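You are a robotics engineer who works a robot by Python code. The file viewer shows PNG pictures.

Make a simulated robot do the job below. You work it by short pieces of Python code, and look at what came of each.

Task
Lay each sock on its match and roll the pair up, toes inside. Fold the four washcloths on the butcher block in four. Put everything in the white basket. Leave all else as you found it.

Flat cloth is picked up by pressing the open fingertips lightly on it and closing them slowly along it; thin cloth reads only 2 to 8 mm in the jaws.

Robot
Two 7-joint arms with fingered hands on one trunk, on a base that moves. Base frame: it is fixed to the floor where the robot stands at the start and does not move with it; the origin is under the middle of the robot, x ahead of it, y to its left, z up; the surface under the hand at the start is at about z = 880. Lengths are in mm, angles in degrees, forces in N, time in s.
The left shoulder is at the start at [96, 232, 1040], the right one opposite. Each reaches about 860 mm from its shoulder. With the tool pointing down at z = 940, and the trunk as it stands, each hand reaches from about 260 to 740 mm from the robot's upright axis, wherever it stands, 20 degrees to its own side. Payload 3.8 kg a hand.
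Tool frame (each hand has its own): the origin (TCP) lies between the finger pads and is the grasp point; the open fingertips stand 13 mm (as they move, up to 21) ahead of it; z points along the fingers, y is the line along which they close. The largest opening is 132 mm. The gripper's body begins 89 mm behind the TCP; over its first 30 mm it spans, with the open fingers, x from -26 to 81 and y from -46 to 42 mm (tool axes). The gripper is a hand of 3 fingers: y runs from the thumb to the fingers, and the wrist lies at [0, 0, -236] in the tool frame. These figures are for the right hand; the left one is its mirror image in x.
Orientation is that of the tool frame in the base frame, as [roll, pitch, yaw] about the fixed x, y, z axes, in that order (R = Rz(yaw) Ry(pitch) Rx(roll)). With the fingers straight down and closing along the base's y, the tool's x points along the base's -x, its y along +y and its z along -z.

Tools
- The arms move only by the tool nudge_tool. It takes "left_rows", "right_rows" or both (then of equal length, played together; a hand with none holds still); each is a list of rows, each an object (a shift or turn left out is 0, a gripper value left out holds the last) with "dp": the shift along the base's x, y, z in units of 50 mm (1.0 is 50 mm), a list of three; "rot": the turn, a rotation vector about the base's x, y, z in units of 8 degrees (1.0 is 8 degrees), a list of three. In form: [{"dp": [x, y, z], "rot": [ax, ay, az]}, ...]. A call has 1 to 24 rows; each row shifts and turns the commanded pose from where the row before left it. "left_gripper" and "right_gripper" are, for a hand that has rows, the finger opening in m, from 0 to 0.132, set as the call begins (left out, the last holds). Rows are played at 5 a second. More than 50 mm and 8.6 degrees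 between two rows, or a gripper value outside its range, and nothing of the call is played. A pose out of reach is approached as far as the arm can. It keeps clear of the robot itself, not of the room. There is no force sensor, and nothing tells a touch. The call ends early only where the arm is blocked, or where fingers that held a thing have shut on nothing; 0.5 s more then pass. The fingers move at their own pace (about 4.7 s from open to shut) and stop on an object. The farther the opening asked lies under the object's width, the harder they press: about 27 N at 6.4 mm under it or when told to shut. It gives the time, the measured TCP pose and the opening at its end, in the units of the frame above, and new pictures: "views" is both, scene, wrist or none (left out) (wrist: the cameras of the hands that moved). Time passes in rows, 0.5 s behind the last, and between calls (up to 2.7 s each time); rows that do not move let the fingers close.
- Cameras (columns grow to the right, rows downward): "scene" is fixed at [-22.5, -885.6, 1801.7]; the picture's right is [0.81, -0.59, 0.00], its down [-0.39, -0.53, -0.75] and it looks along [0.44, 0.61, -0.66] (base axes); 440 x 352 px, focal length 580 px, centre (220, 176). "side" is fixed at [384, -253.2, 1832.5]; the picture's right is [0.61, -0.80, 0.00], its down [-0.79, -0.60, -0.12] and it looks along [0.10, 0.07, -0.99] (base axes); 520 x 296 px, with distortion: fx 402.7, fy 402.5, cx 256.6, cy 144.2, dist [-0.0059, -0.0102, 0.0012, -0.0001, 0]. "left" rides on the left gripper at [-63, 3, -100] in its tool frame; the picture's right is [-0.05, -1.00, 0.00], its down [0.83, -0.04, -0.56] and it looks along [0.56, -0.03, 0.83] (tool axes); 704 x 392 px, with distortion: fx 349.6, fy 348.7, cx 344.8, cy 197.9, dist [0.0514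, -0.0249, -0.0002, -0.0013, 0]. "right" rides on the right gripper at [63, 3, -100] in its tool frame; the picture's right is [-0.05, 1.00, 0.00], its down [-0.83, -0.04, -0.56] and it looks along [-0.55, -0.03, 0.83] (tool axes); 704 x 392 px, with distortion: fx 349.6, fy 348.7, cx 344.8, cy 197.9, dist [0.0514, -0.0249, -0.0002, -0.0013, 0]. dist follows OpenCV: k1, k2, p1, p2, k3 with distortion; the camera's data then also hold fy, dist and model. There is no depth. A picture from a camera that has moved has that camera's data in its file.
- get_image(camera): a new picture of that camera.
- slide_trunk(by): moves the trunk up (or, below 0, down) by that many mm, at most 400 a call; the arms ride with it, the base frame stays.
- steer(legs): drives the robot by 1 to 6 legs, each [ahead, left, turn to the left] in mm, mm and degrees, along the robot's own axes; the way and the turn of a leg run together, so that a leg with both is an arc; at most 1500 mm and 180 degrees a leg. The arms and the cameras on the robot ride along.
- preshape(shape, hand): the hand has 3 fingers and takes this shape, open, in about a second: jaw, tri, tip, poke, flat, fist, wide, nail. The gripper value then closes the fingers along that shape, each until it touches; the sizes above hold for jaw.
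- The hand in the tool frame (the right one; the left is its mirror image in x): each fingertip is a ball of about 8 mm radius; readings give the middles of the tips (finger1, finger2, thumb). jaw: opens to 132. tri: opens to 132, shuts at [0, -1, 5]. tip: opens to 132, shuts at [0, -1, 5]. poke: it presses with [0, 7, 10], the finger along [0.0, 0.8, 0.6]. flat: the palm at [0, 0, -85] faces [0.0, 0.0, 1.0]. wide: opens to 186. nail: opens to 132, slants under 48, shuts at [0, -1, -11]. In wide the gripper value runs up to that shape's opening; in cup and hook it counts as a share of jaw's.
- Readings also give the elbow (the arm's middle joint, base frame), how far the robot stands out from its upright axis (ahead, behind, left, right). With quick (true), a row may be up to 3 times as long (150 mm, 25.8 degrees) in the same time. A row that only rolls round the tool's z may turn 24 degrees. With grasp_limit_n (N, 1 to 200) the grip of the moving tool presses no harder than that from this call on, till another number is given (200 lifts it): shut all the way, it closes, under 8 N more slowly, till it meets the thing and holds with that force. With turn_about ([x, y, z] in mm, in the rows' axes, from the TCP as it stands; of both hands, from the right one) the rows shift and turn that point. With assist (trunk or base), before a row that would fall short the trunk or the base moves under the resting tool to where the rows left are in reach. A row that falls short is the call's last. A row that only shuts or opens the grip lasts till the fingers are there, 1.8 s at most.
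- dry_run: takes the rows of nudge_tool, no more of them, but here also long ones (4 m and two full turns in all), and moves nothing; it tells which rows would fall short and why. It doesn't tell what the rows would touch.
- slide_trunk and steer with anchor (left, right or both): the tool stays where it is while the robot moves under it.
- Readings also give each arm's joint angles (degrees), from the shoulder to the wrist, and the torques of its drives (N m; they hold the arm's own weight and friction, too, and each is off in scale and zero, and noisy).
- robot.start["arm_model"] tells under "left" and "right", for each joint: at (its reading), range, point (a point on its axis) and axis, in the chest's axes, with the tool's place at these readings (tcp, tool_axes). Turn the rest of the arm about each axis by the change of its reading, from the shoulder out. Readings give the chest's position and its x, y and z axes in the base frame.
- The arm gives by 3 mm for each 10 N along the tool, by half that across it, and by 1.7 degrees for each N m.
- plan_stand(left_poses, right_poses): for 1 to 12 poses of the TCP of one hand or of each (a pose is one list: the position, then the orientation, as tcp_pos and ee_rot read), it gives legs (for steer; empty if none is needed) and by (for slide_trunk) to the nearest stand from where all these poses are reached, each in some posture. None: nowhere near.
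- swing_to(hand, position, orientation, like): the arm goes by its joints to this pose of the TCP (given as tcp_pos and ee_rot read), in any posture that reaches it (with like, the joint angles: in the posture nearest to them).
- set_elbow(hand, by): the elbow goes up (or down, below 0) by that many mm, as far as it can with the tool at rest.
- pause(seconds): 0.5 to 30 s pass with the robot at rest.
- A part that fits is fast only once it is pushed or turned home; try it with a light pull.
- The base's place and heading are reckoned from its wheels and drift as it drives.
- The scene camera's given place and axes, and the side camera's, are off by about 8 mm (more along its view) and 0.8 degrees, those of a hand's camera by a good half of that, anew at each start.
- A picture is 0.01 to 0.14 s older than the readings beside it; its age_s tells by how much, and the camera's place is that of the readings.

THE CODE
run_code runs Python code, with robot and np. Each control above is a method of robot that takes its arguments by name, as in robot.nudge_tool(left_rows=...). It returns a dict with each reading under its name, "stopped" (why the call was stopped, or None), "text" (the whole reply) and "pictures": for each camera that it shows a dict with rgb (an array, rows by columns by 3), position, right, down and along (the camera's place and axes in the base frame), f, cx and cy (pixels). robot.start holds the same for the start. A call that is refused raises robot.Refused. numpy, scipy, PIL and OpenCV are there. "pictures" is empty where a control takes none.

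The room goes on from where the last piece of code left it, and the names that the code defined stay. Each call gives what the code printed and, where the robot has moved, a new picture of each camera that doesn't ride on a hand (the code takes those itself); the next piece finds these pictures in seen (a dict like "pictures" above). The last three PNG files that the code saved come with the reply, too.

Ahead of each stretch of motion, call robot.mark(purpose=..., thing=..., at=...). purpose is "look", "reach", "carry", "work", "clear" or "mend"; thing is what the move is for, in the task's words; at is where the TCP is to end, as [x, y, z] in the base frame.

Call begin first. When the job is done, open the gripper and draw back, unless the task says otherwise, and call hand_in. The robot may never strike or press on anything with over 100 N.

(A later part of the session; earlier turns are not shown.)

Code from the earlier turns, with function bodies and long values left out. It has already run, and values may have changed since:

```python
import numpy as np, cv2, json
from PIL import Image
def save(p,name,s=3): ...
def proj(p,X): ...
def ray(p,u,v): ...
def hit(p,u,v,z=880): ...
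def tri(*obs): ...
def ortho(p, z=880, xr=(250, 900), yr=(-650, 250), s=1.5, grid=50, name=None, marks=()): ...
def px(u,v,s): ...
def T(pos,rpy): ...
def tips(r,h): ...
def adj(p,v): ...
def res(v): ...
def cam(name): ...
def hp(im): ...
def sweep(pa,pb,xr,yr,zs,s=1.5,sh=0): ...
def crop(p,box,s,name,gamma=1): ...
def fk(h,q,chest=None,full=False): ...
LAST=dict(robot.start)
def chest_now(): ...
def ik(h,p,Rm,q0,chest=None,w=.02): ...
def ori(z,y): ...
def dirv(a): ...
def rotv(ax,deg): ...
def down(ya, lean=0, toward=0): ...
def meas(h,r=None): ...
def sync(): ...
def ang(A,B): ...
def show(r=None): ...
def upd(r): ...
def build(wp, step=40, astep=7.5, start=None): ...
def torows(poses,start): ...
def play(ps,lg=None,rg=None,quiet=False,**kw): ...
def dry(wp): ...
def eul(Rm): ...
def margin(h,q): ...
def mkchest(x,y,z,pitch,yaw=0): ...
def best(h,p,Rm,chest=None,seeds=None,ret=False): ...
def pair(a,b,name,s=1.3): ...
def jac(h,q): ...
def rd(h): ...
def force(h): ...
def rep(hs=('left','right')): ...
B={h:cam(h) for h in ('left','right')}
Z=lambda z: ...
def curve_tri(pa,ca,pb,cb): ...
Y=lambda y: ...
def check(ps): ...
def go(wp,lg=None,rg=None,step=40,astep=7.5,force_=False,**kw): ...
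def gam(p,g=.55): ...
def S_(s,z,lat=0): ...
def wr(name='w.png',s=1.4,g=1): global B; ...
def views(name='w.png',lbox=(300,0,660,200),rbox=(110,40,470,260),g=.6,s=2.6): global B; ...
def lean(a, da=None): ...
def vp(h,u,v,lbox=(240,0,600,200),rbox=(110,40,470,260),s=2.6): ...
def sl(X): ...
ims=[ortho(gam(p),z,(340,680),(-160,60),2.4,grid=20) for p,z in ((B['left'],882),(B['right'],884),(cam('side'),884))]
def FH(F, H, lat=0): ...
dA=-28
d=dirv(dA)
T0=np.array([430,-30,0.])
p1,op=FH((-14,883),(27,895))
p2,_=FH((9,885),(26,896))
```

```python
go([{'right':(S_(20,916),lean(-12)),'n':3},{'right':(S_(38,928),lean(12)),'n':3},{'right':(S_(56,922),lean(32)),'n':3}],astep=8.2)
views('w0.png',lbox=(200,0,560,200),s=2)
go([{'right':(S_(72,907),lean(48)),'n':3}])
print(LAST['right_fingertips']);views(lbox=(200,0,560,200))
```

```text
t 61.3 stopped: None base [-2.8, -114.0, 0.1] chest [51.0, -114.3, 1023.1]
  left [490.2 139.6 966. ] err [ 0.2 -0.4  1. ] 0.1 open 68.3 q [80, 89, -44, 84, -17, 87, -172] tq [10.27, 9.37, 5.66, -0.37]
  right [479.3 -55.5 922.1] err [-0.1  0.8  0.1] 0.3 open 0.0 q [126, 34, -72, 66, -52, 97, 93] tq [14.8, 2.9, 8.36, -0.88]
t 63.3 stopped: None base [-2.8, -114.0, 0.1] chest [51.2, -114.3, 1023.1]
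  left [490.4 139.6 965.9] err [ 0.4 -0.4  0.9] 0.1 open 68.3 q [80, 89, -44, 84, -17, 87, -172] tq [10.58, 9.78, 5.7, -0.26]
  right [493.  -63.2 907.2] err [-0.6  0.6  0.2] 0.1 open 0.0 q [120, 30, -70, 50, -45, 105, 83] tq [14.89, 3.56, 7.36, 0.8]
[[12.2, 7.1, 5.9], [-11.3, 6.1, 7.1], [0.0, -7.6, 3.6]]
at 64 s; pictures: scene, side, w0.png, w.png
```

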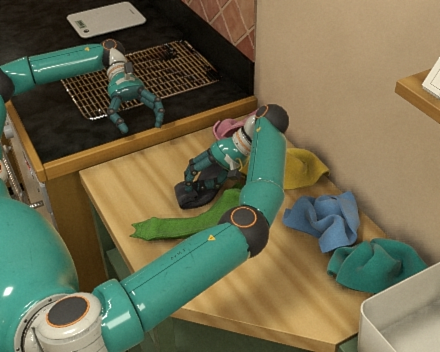

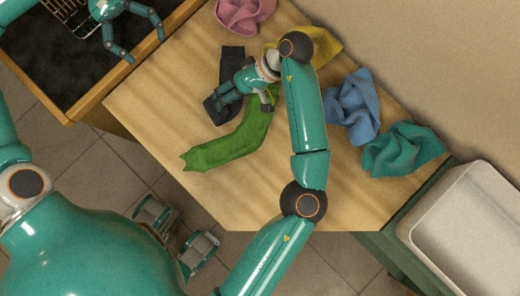

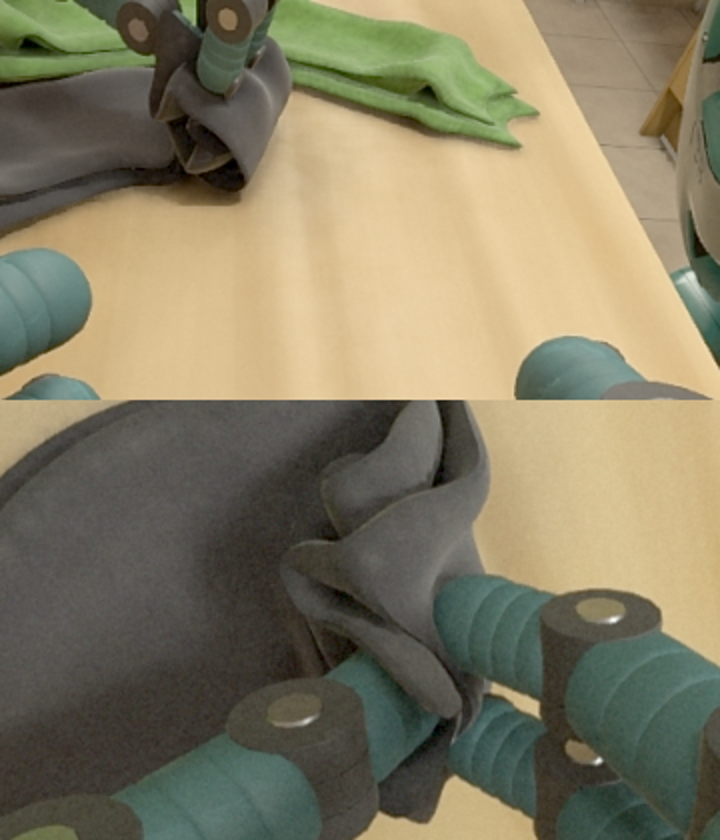

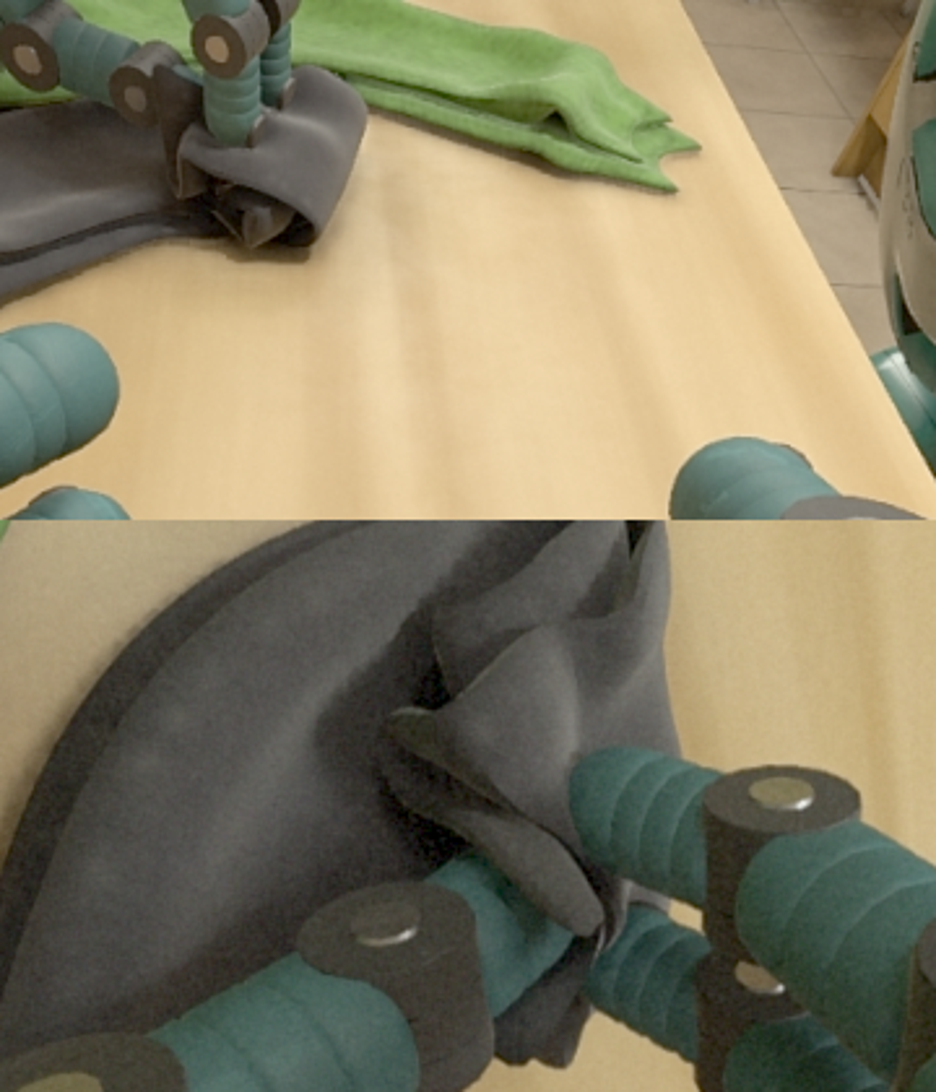

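```python
def leanA(a,da): return down(da+180,-a,da)
for p,da,a in [((400,-30,895),10,-33),((455,-25,905),28,48),((505,0,905),28,48),((555,25,905),28,48),((555,25,905),28,35),((600,10,905),30,30),((540,-30,905),30,45)]:
    print(da,a,end=' ');best('left',p,leanA(a,da))
```

```text
10 -33 left [400. -30. 895.] q [144.  55. -88. 144. -98.  92. 129.] minmargin 0.0 err 0.0 elbow [ 370.  217. 1179.]
28 48 left [455. -25. 905.] q [130.  58. -98.  79. -26.  94.  71.] minmargin 21.0 err 0.0 elbow [ 385.  248. 1110.]
28 48 left [505.   0. 905.] q [ 132.   52. -107.   61.  -22.  103.   60.] minmargin 12.0 err 0.0 elbow [ 397.  216. 1113.]
28 48 left [555.  25. 905.] q [ 135.   37. -136.   34.   -2.  115.   42.] minmargin 0.0 err 1.6 elbow [ 414.  146. 1102.]
28 35 left [555.  25. 905.] q [ 135.   49. -110.   53.  -31.  102.   56.] minmargin 13.0 err 0.0 elbow [ 398.  199. 1125.]
30 30 left [600.  10. 905.] q [ 134.   38. -112.   34.  -32.  107.   52.] minmargin 8.0 err 0.0 elbow [ 413.  143. 1108.]
30 45 left [540. -30. 905.] q [ 132.   43. -109.   48.  -21.  105.   60.] minmargin 10.0 err 0.0 elbow [ 410.  168. 1104.]
at 64 s; pictures: none, as the robot has not moved
```

```python
sh_=np.array([-50,12,0.])
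go([{'right':(S_(76,898),lean(48)),'step':9},{'right':(S_(76,898)+sh_,lean(46)),'step':14}])
T0=T0+sh_
tp=tips(LAST,'right');print([sl(t) for t in tp])
views('w0.png',lbox=(240,0,600,200),s=2)
robot.mark(purpose='clear',thing='grey pair',at=[430,-215,975])
pa,_=FH((70,903),(96,891));pb,op=FH((72,902),(118,895));print(op)
go([{'right':pa,'n':3},{'right':pb,'n':5}],rg=op,grasp_limit_n=200)
go([{'right':(pb[0]+Z(30)+6*d,pb[1]),'step':15}])
views(lbox=(240,0,600,200))
```

```text
t 68.3 stopped: None base [-2.8, -114.0, 0.1] chest [51.2, -114.4, 1023.1]
  left [490.4 139.5 965.8] err [ 0.4 -0.5  0.8] 0.1 open 68.3 q [80, 89, -44, 84, -17, 87, -172] tq [10.5, 9.83, 5.73, -0.11]
  right [447.5 -52.7 898.3] err [0.4 1.  0.3] 0.0 open 0.0 q [118, 35, -69, 69, -45, 96, 92] tq [13.53, 2.61, 7.7, 0.31]
[array([ 67., -11., 899.]), array([ 67.,  12., 898.]), array([ 79.,   1., 890.])]
30.529560496527367
t 70.4 stopped: None base [-2.8, -114.0, 0.1] chest [51.2, -114.4, 1023.1]
  left [490.5 139.5 965.8] err [ 0.5 -0.5  0.8] 0.1 open 68.3 q [80, 89, -44, 84, -17, 87, -172] tq [10.16, 10.1, 5.72, -0.15]
  right [463.6 -61.4 902.8] err [-0.   1.1 -0.3] 0.2 open 19.0 q [134, 38, -79, 87, -66, 89, 107] tq [12.98, 3.36, 8.94, -2.3]
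t 71.5 stopped: None base [-2.8, -114.1, 0.1] chest [51.2, -114.4, 1023.1]
  left [490.5 139.5 965.8] err [ 0.5 -0.5  0.8] 0.1 open 68.3 q [80, 89, -44, 84, -17, 87, -172] tq [10.48, 9.73, 5.69, -0.11]
  right [468.6 -63.8 932.6] err [-0.3  1.5 -0.5] 0.3 open 26.9 q [136, 38, -78, 84, -64, 92, 105] tq [13.48, 2.69, 8.58, -2.22]
at 72 s; pictures: scene, side, w0.png, w.png
```

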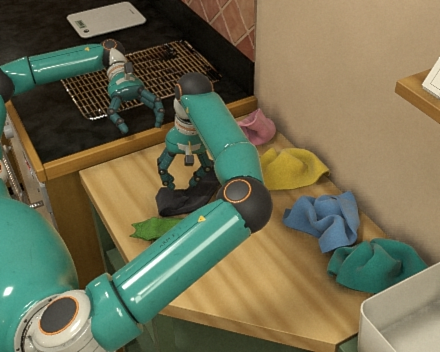

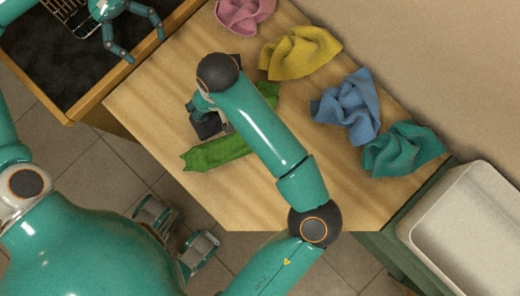

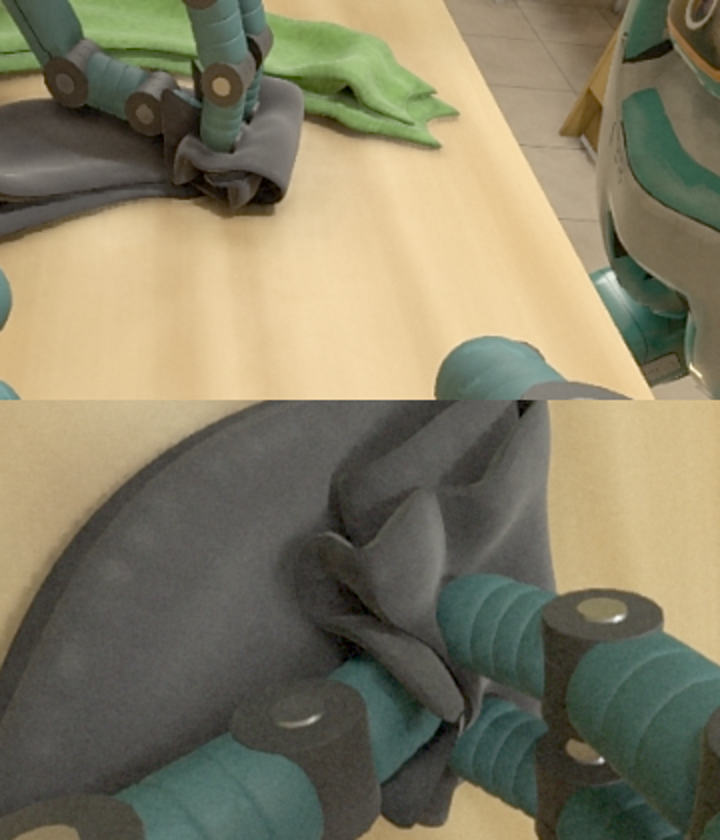

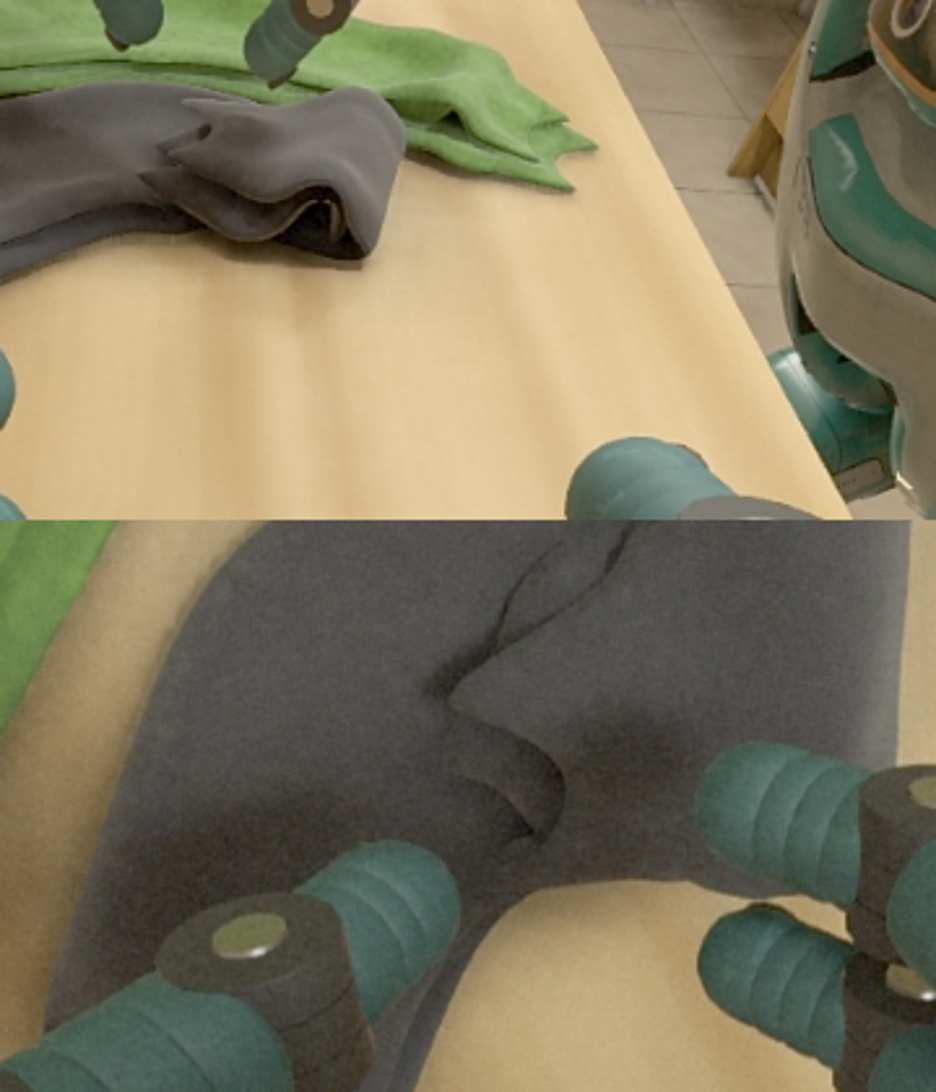

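```python
def full(h,name,box,s=4,g=.55,pts=()):
    p=B[h];im=gam(p,g)['rgb'][box[1]:box[3],box[0]:box[2]]
    im=cv2.resize(im,None,fx=s,fy=s,interpolation=cv2.INTER_CUBIC)
    for X in pts:
        u,v=proj(p,X);cv2.drawMarker(im,(int((u-box[0]+.5)*s),int((v-box[1]+.5)*s)),(255,0,0),cv2.MARKER_CROSS,8,1)
    if name: Image.fromarray(im).save(name)
    return im
def profile(h,lat,srange=(0,160),zr=(865,940),k=6,g=.55):
    # rectify onto the vertical plane at lateral offset lat
    p=B[h];ss=np.arange(srange[0],srange[1],1/k);zs=np.arange(zr[1],zr[0],-1/k)
    X=T0+ss[None,:,None]*d+lat*dirv(dA+90)+zs[:,None,None]*np.array([0,0,1.])
    uv=np.nan_to_num(proj(p,X),nan=-9).astype(np.float32)
    im=cv2.remap(gam(p,g)['rgb'],uv[...,0],uv[...,1],cv2.INTER_CUBIC)
    for s in range(int(np.ceil(srange[0]/20)*20),srange[1],20):
        c=int((s-srange[0])*k);cv2.line(im,(c,im.shape[0]-12),(c,im.shape[0]),(255,0,0),1);cv2.putText(im,str(s),(c+2,im.shape[0]-3),0,.45,(255,0,0),1,cv2.LINE_AA)
        for z in range(880,zr[1],20): cv2.drawMarker(im,(c,int((zr[1]-z)*k)),(255,255,0),cv2.MARKER_CROSS,5,1)
    for z in range(880,zr[1],20): cv2.putText(im,str(z),(2,int((zr[1]-z)*k)),0,.45,(255,0,0),1,cv2.LINE_AA)
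    return im
for a,b in [((180,100),(450,703))]:
    X,e=tri(vp('left',*a),vp('right',*b));print(X.round(),sl(X),np.round(e,1))
Image.fromarray(profile('left',32,(0,180))).save('p.png')
ims=[ortho(gam(p),z,(340,640),(-140,70),2.6,grid=20,marks=[S_(s,0) for s in (0,50,100)]) for p,z in ((B['left'],880),(B['right'],886))]
Image.fromarray(np.hstack(ims)).save('o.png')
```

```text
[476. -85. 892.] [116. -14. 892.] [0.9 0.9]
at 72 s; pictures: p.png, o.png
```

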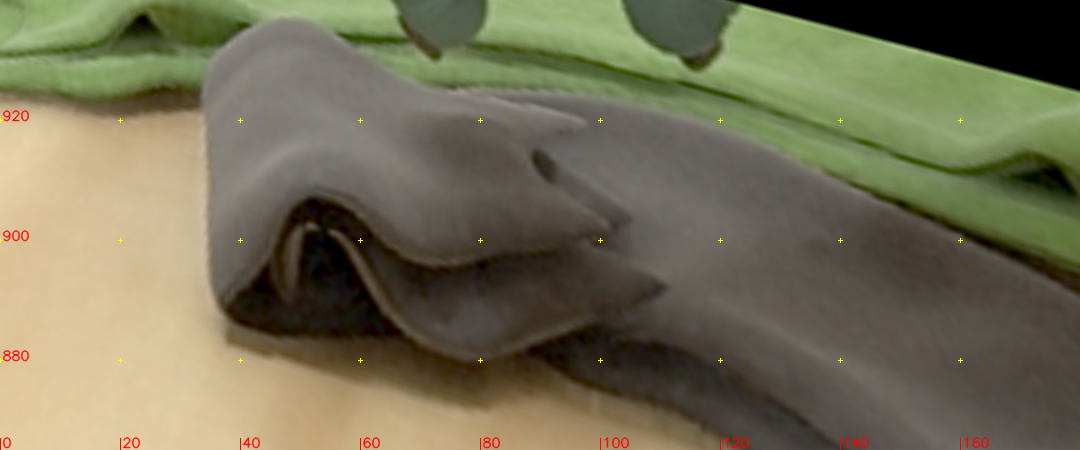

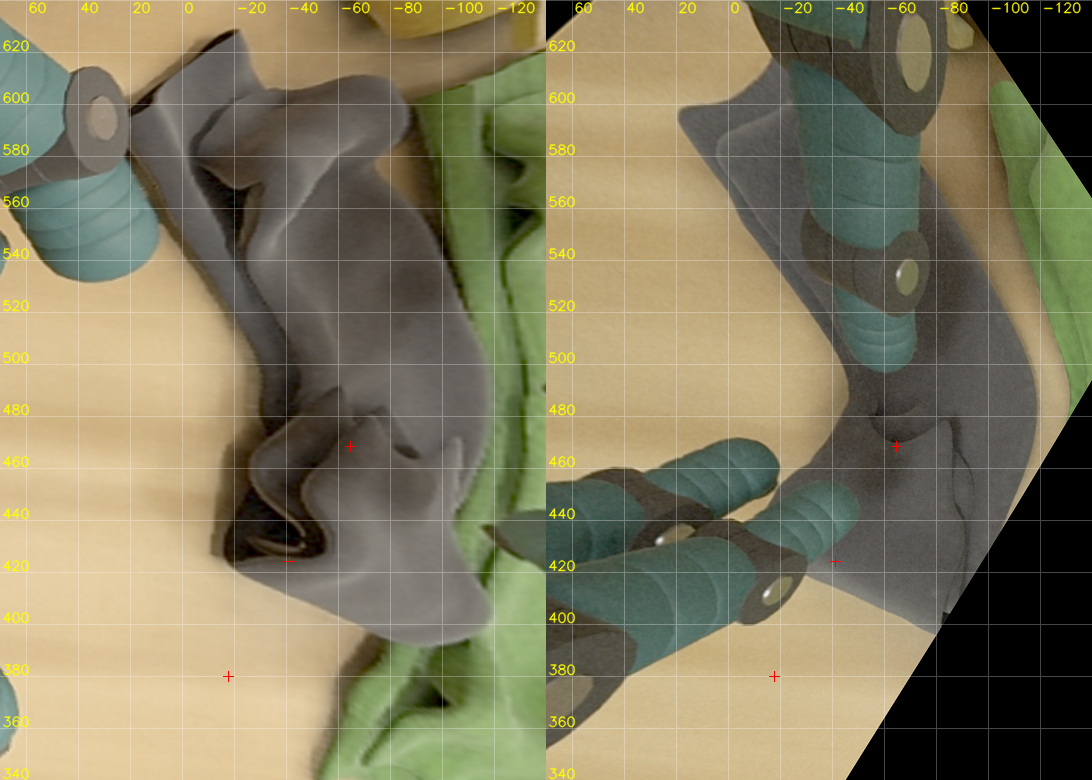

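```python
LAT=-10
p1,op=FH((44,895),(88,892),LAT);print(op)
robot.mark(purpose='mend',thing='grey pair: tuck the toes under',at=S_(105,906,LAT).tolist())
go([{'right':(p1[0]+Z(20),p1[1]),'n':3},{'right':p1,'step':10}],rg=op)
p2,_=FH((68,893),(85,892),LAT)
go([{'right':p2,'n':5},{'n':2}],rg=0,grasp_limit_n=15)
print(LAST['right_fingertips'])
def views2(name='w.png',lat=None,sr=(0,180),zr=(865,960),rbox=(90,20,480,260)):
    global B
    B={h:cam(h) for h in ('left','right')}
    a=profile('left',LAT+33 if lat is None else lat,sr,zr,k=5.4);b=full('right',None,rbox,s=2.5)
    w=max(a.shape[1],b.shape[1]);Image.fromarray(np.vstack([np.pad(i,((0,0),(0,w-i.shape[1]),(0,0))) for i in (a,b)])).save(name)
views2('w0.png')
go([{'right':(S_(66,932,LAT),lean(25)),'step':12}])
views2()
```

```text
28.10215414239989
t 73.1 stopped: None base [-2.8, -114.1, 0.1] chest [51.2, -114.4, 1023.1]
  left [490.4 139.5 965.8] err [ 0.4 -0.5  0.8] 0.1 open 68.3 q [80, 89, -44, 84, -17, 87, -172] tq [10.44, 9.99, 5.73, -0.25]
  right [432.6 -56.2 897.8] err [-0.4  1.3 -0.3] 0.1 open 28.2 q [136, 37, -80, 95, -69, 87, 115] tq [12.04, 2.64, 8.12, -1.85]
t 74.9 stopped: None base [-2.8, -114.0, 0.1] chest [51.0, -114.3, 1023.1]
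  left [490.3 139.6 965.9] err [ 0.3 -0.4  0.9] 0.1 open 68.3 q [80, 89, -44, 84, -17, 87, -172] tq [10.43, 9.57, 5.62, 0.02]
  right [441.3 -61.3 897.4] err [-0.9  1.1  0.3] 0.2 open 0.0 q [136, 38, -80, 95, -69, 88, 114] tq [11.67, 3.16, 7.58, -2.03]
[[11.1, 10.0, 6.1], [-11.9, 7.2, 6.5], [0.4, -12.0, 5.3]]
t 76.4 stopped: None base [-2.8, -114.0, 0.1] chest [51.2, -114.2, 1023.1]
  left [490.4 139.7 965.8] err [ 0.4 -0.3  0.8] 0.1 open 68.3 q [80, 89, -44, 84, -17, 87, -172] tq [10.45, 9.67, 5.66, -0.27]
  right [433.9 -56.7 932.4] err [0.3 1.1 0.4] 0.2 open 0.0 q [130, 39, -73, 84, -54, 91, 104] tq [13.18, 3.15, 9.27, -1.72]
at 76 s; pictures: scene, side, w0.png, w.png
```

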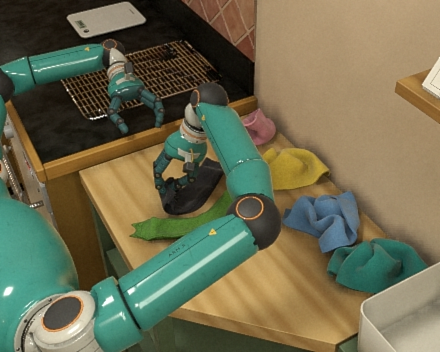

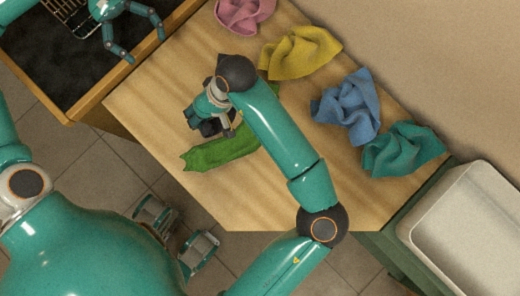

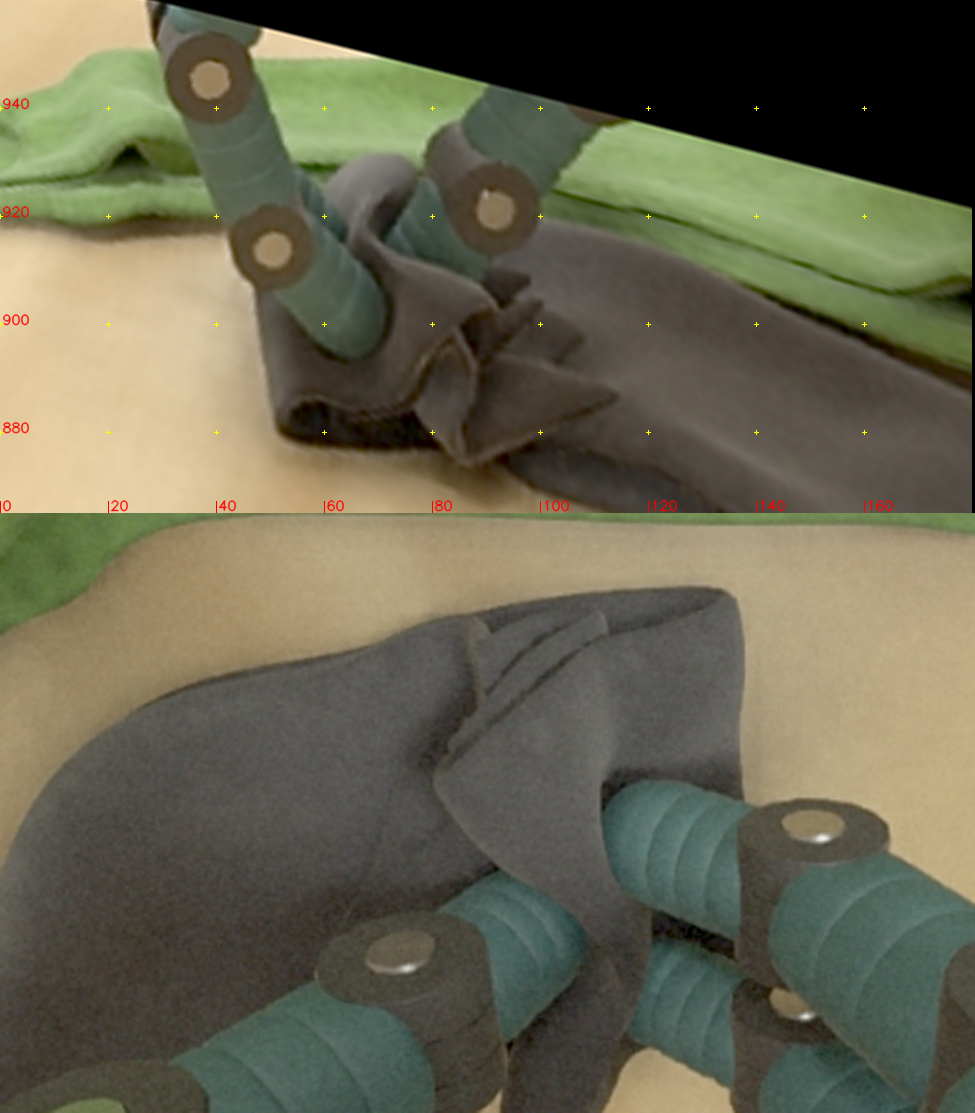

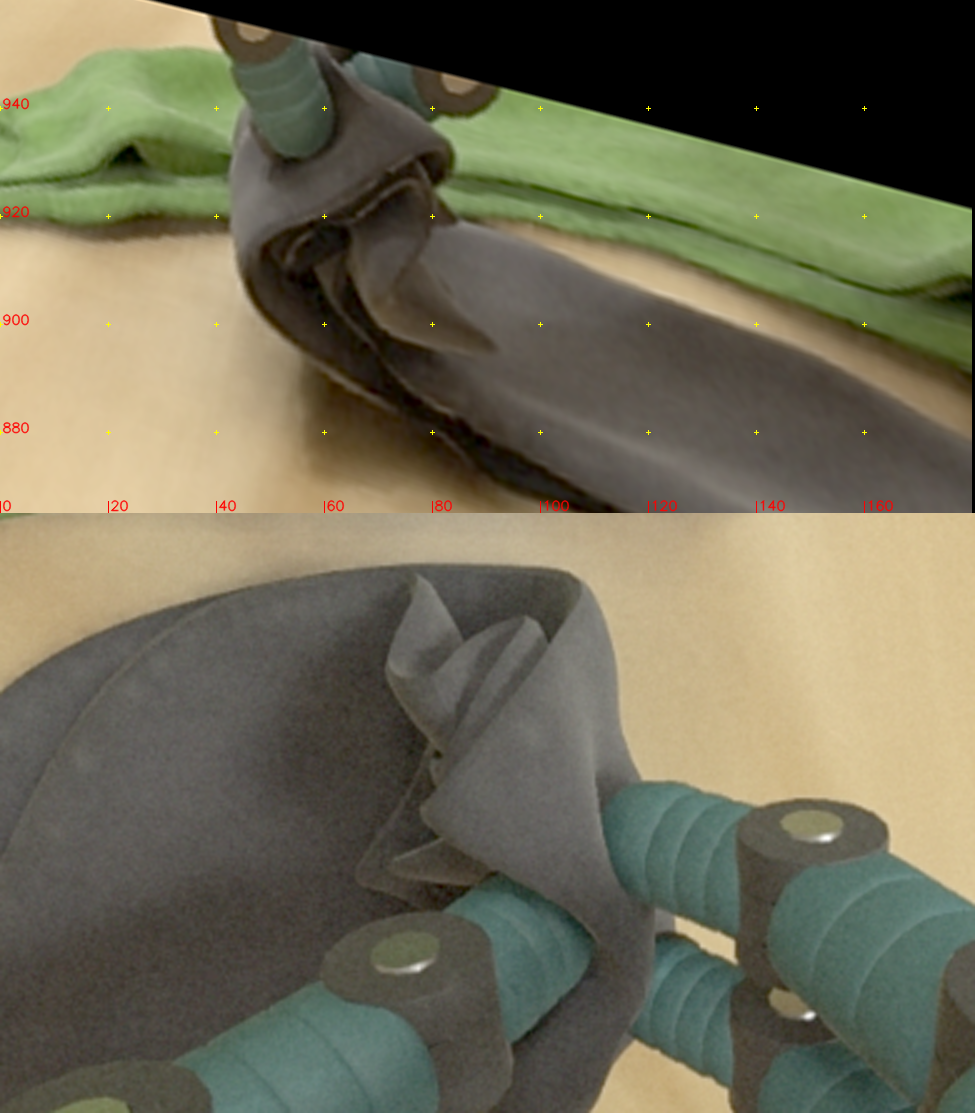

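```python
for a in (75,70,65,60):
    ok=check(build([{'right':(S_(76,940,LAT),lean(a))}]));print(a,ok)
    if ok: break
go([{'right':(S_(76,940,LAT),lean(a))}],astep=8)
views2(sr=(-10,170))
```

```text
75 True
t 78.2 stopped: None base [-2.8, -114.1, 0.1] chest [51.2, -114.3, 1023.1]
  left [490.4 139.5 965.9] err [ 0.4 -0.5  0.9] 0.1 open 68.3 q [80, 89, -44, 84, -17, 87, -172] tq [10.42, 9.53, 5.71, -0.37]
  right [441.8 -62.2 939.4] err [-0.6  0.3 -0.6] 0.2 open 0.0 q [110, 32, -63, 56, -26, 106, 90] tq [15.39, 2.78, 7.53, 2.11]
at 79 s; pictures: scene, side, w.png
```

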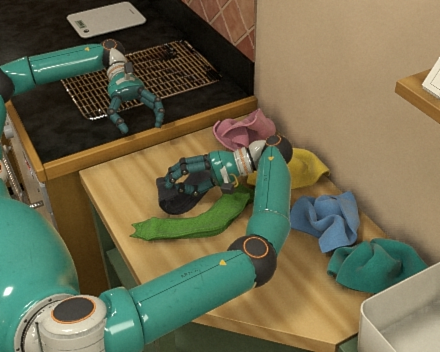

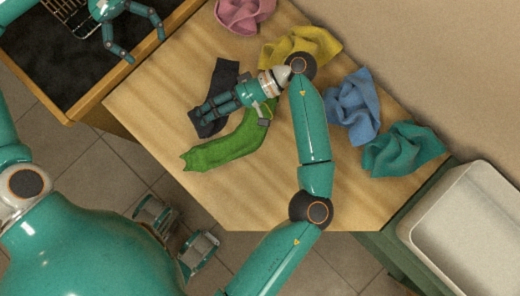

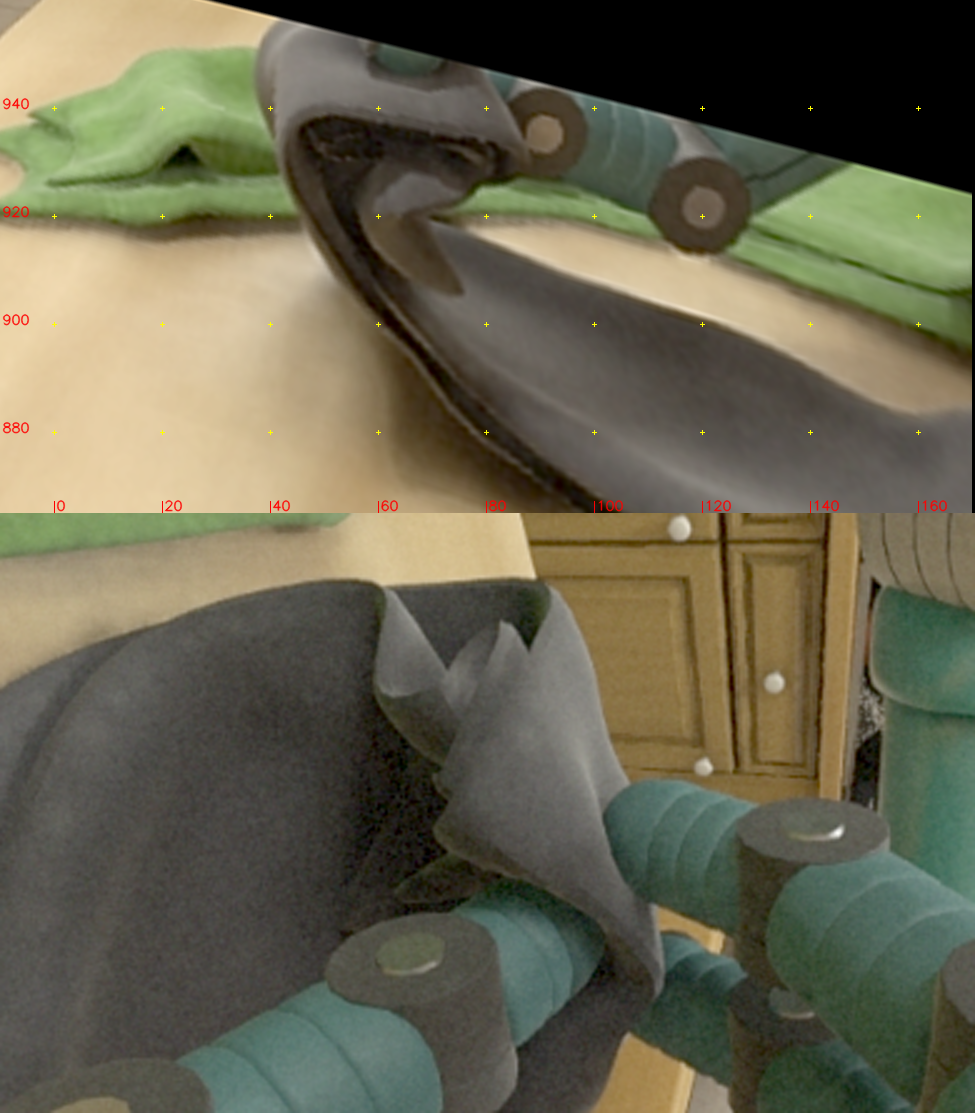

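```python
go([{'right':(S_(95,936,LAT),lean(71)),'step':10},{'right':(S_(112,922,LAT),lean(60)),'step':10}])
views2(sr=(0,180))
```

```text
t 80.6 stopped: None base [-2.8, -114.1, 0.1] chest [51.2, -114.4, 1023.1]
  left [490.4 139.5 965.8] err [ 0.4 -0.5  0.8] 0.1 open 68.3 q [80, 89, -44, 84, -17, 87, -172] tq [10.49, 9.81, 5.73, -0.17]
  right [474.1 -79.5 921. ] err [-0.1 -0.1 -1. ] 0.2 open 0.0 q [116, 32, -67, 52, -36, 108, 85] tq [15.65, 3.06, 7.17, 0.67]
at 81 s; pictures: scene, side, w.png
```

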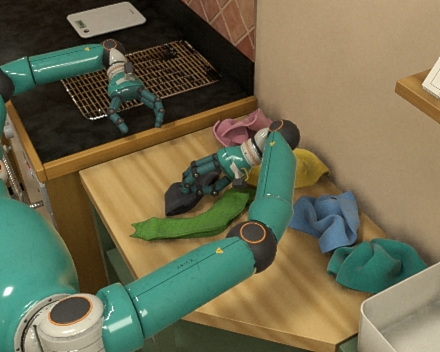

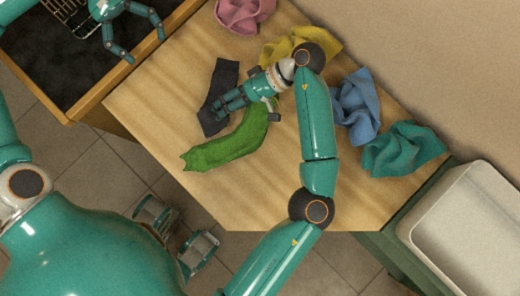

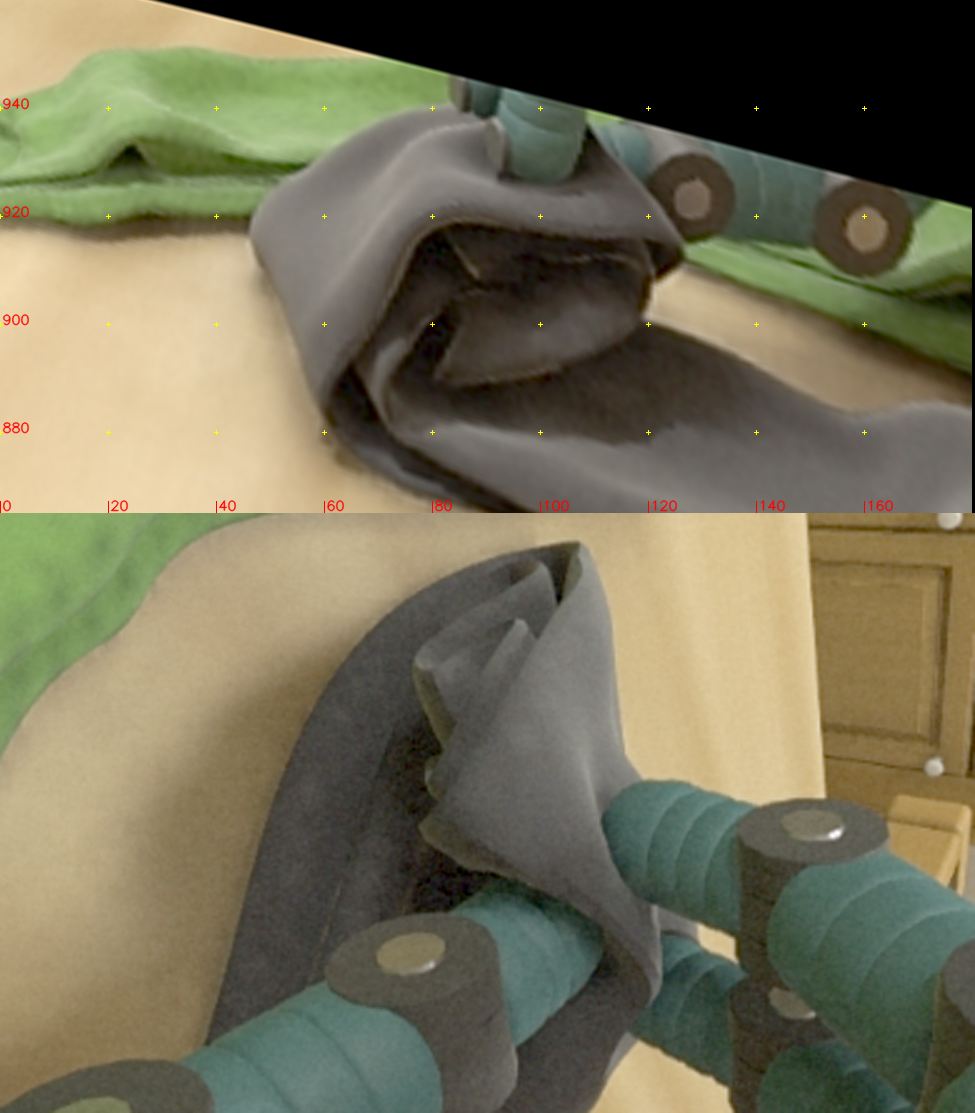

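```python
ims=[ortho(gam(p),z,(340,640),(-140,70),2.4,grid=20,marks=[meas('right')[0]]) for p,z in ((B['left'],881),(cam('side'),884),(cam('scene'),884))]
Image.fromarray(np.hstack(ims)).save('o.png')
```

```text
at 81 s; pictures: o.png
```

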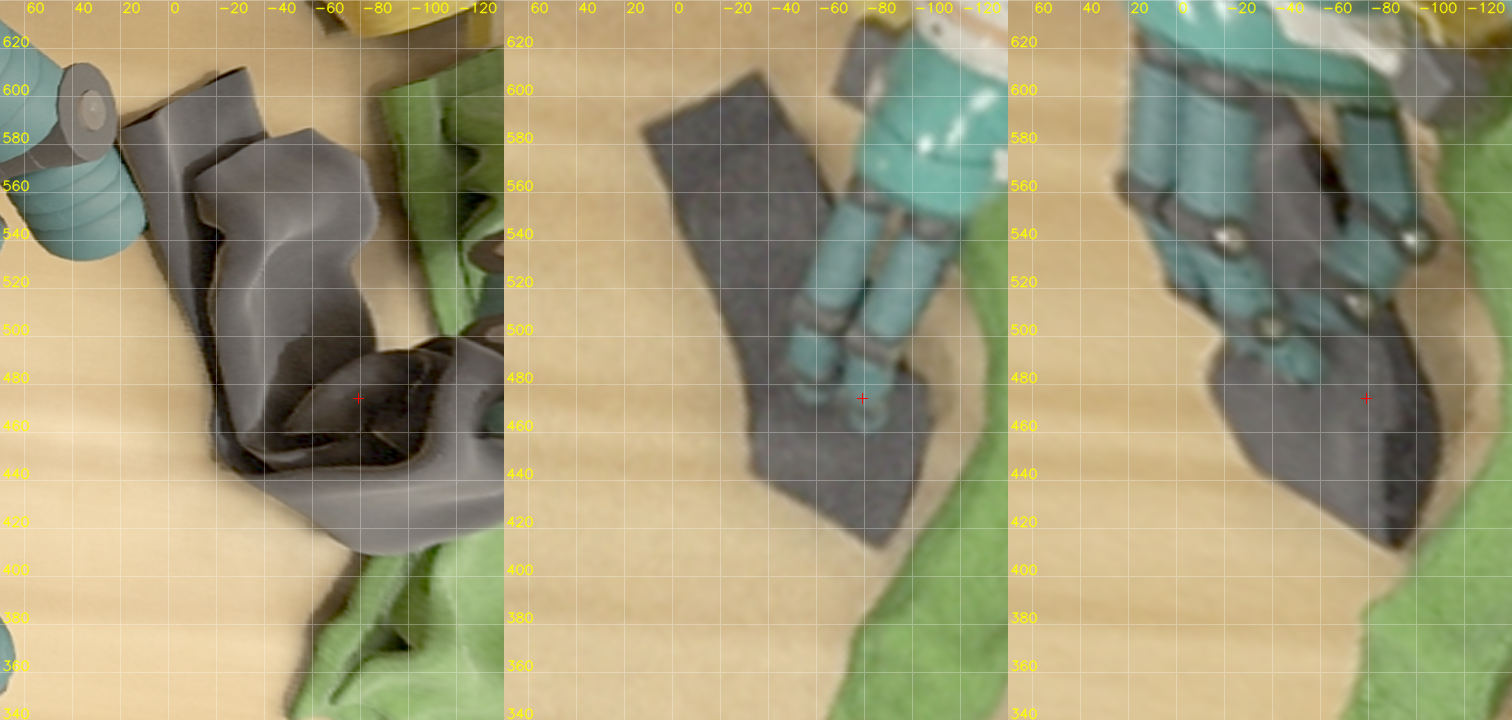

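```python
def frame(p,a):
    global T0,dA,d
    T0=np.array([p[0],p[1],0.]);dA=a;d=dirv(a)
frame((428,-60),-6);LAT=0
go([{'right':(S_(53,915),lean(54,-16)),'step':9},{'right':(S_(54,906),lean(46)),'step':9}])
print([sl(t) for t in tips(LAST,'right')])
views2('w0.png',sr=(-40,140))
go([{'right':(S_(54,907),lean(46)),'n':1}],rg=14,grasp_limit_n=200)
print([sl(t) for t in tips(LAST,'right')])
views2(sr=(-40,140))
```

```text
t 82.2 stopped: None base [-2.8, -114.0, 0.1] chest [51.0, -114.4, 1023.5]
  left [490.3 139.5 966. ] err [ 0.3 -0.5  1. ] 0.1 open 68.3 q [81, 90, -45, 84, -17, 87, -173] tq [10.59, 9.74, 5.73, -0.3]
  right [481.3 -65.1 905.5] err [-0.4  0.5 -0.5] 0.2 open 0.0 q [138, 14, -122, 30, -9, 115, 46] tq [15.1, 4.36, 3.87, -4.93]
[array([ 43., -11., 908.]), array([ 45.,  13., 906.]), array([ 57.,  -0., 897.])]
t 83.2 stopped: None base [-2.8, -114.1, 0.1] chest [50.9, -114.4, 1023.6]
  left [490.4 139.6 965.8] err [ 0.4 -0.4  0.8] 0.1 open 68.3 q [81, 90, -45, 84, -17, 87, -173] tq [10.42, 9.58, 5.64, -0.25]
  right [481.3 -65.2 906.4] err [-0.4  0.4 -0.6] 0.2 open 6.8 q [138, 14, -122, 30, -9, 115, 47] tq [15.44, 4.24, 3.53, -5.25]
[array([ 42., -11., 911.]), array([ 43.,  13., 910.]), array([ 59.,   0., 895.])]
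at 83 s; pictures: scene, side, w0.png, w.png
```

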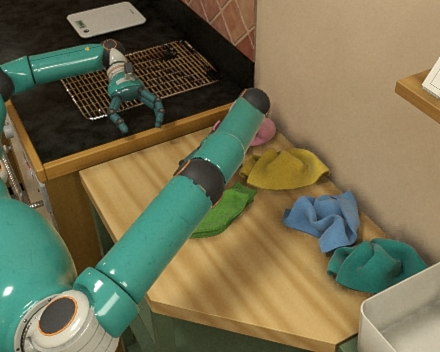

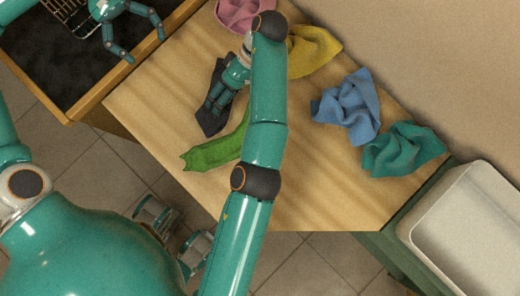

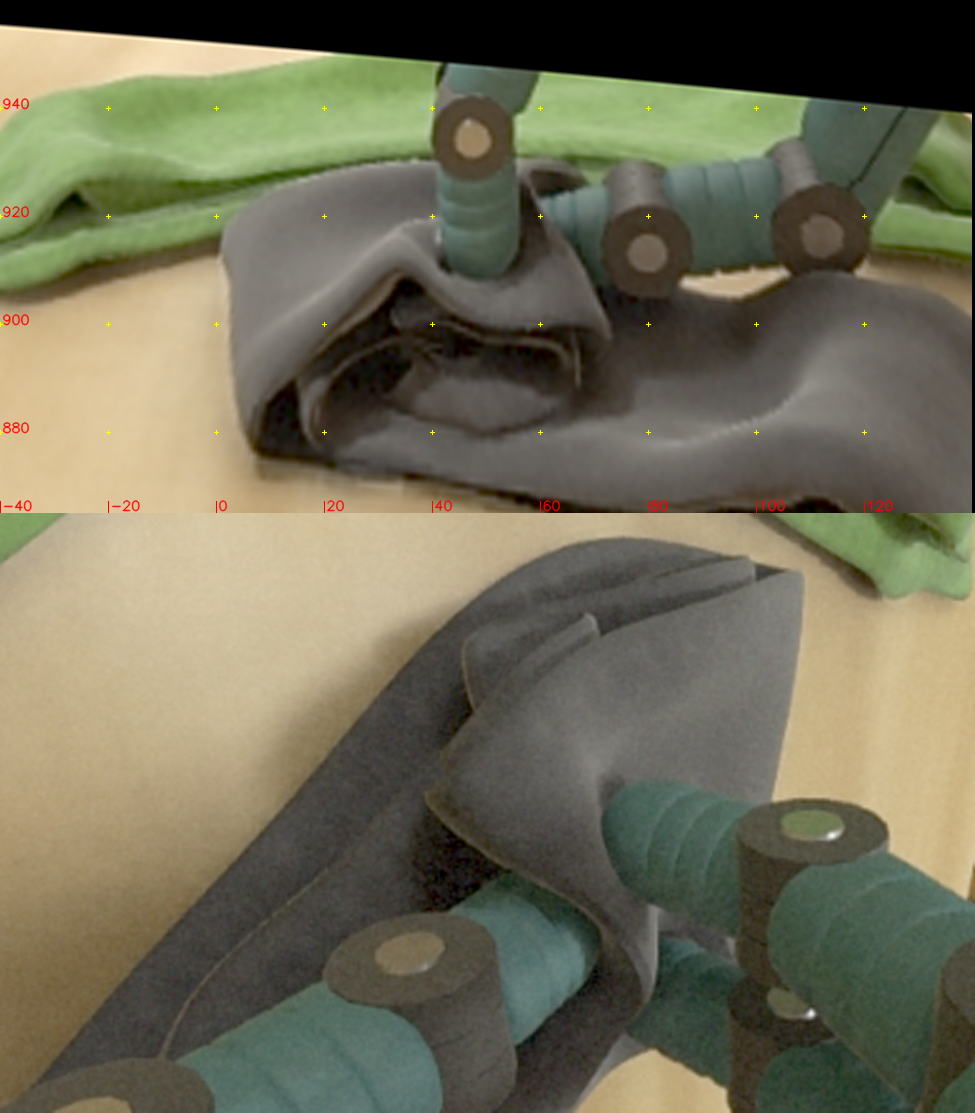

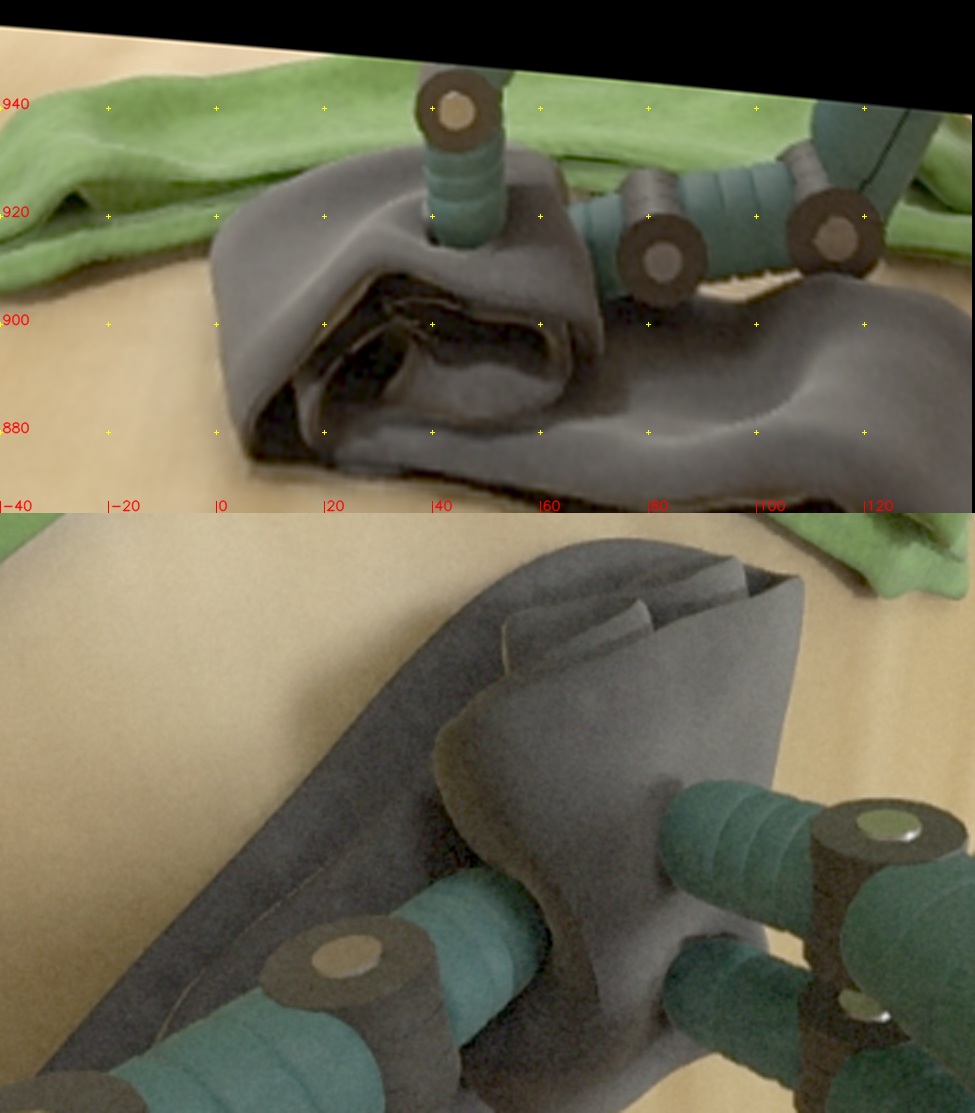

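```python
robot.mark(purpose='clear',thing='grey pair',at=S_(66,940).tolist())
go([{'right':(S_(64,911),lean(38)),'n':3},{'right':(S_(68,940),lean(20)),'n':3}],rg=22)
views2(sr=(-40,140))
ims=[ortho(gam(p),z,(360,640),(-140,50),2.4,grid=20) for p,z in ((B['left'],881),(B['right'],890),(cam('side'),890))]
Image.fromarray(np.hstack(ims)).save('o.png')
```

```text
t 85.2 stopped: None base [-2.8, -114.1, 0.1] chest [50.9, -114.4, 1023.5]
  left [490.4 139.5 965.9] err [ 0.4 -0.5  0.9] 0.1 open 68.3 q [81, 90, -45, 84, -17, 87, -173] tq [10.57, 10.06, 5.62, -0.05]
  right [494.9 -67.1 938.9] err [-0.7  0.  -1.1] 0.1 open 21.8 q [154, 27, -118, 61, -25, 90, 54] tq [13.38, 3.41, 5.74, -6.03]
at 85 s; pictures: scene, side, w.png, o.png
```

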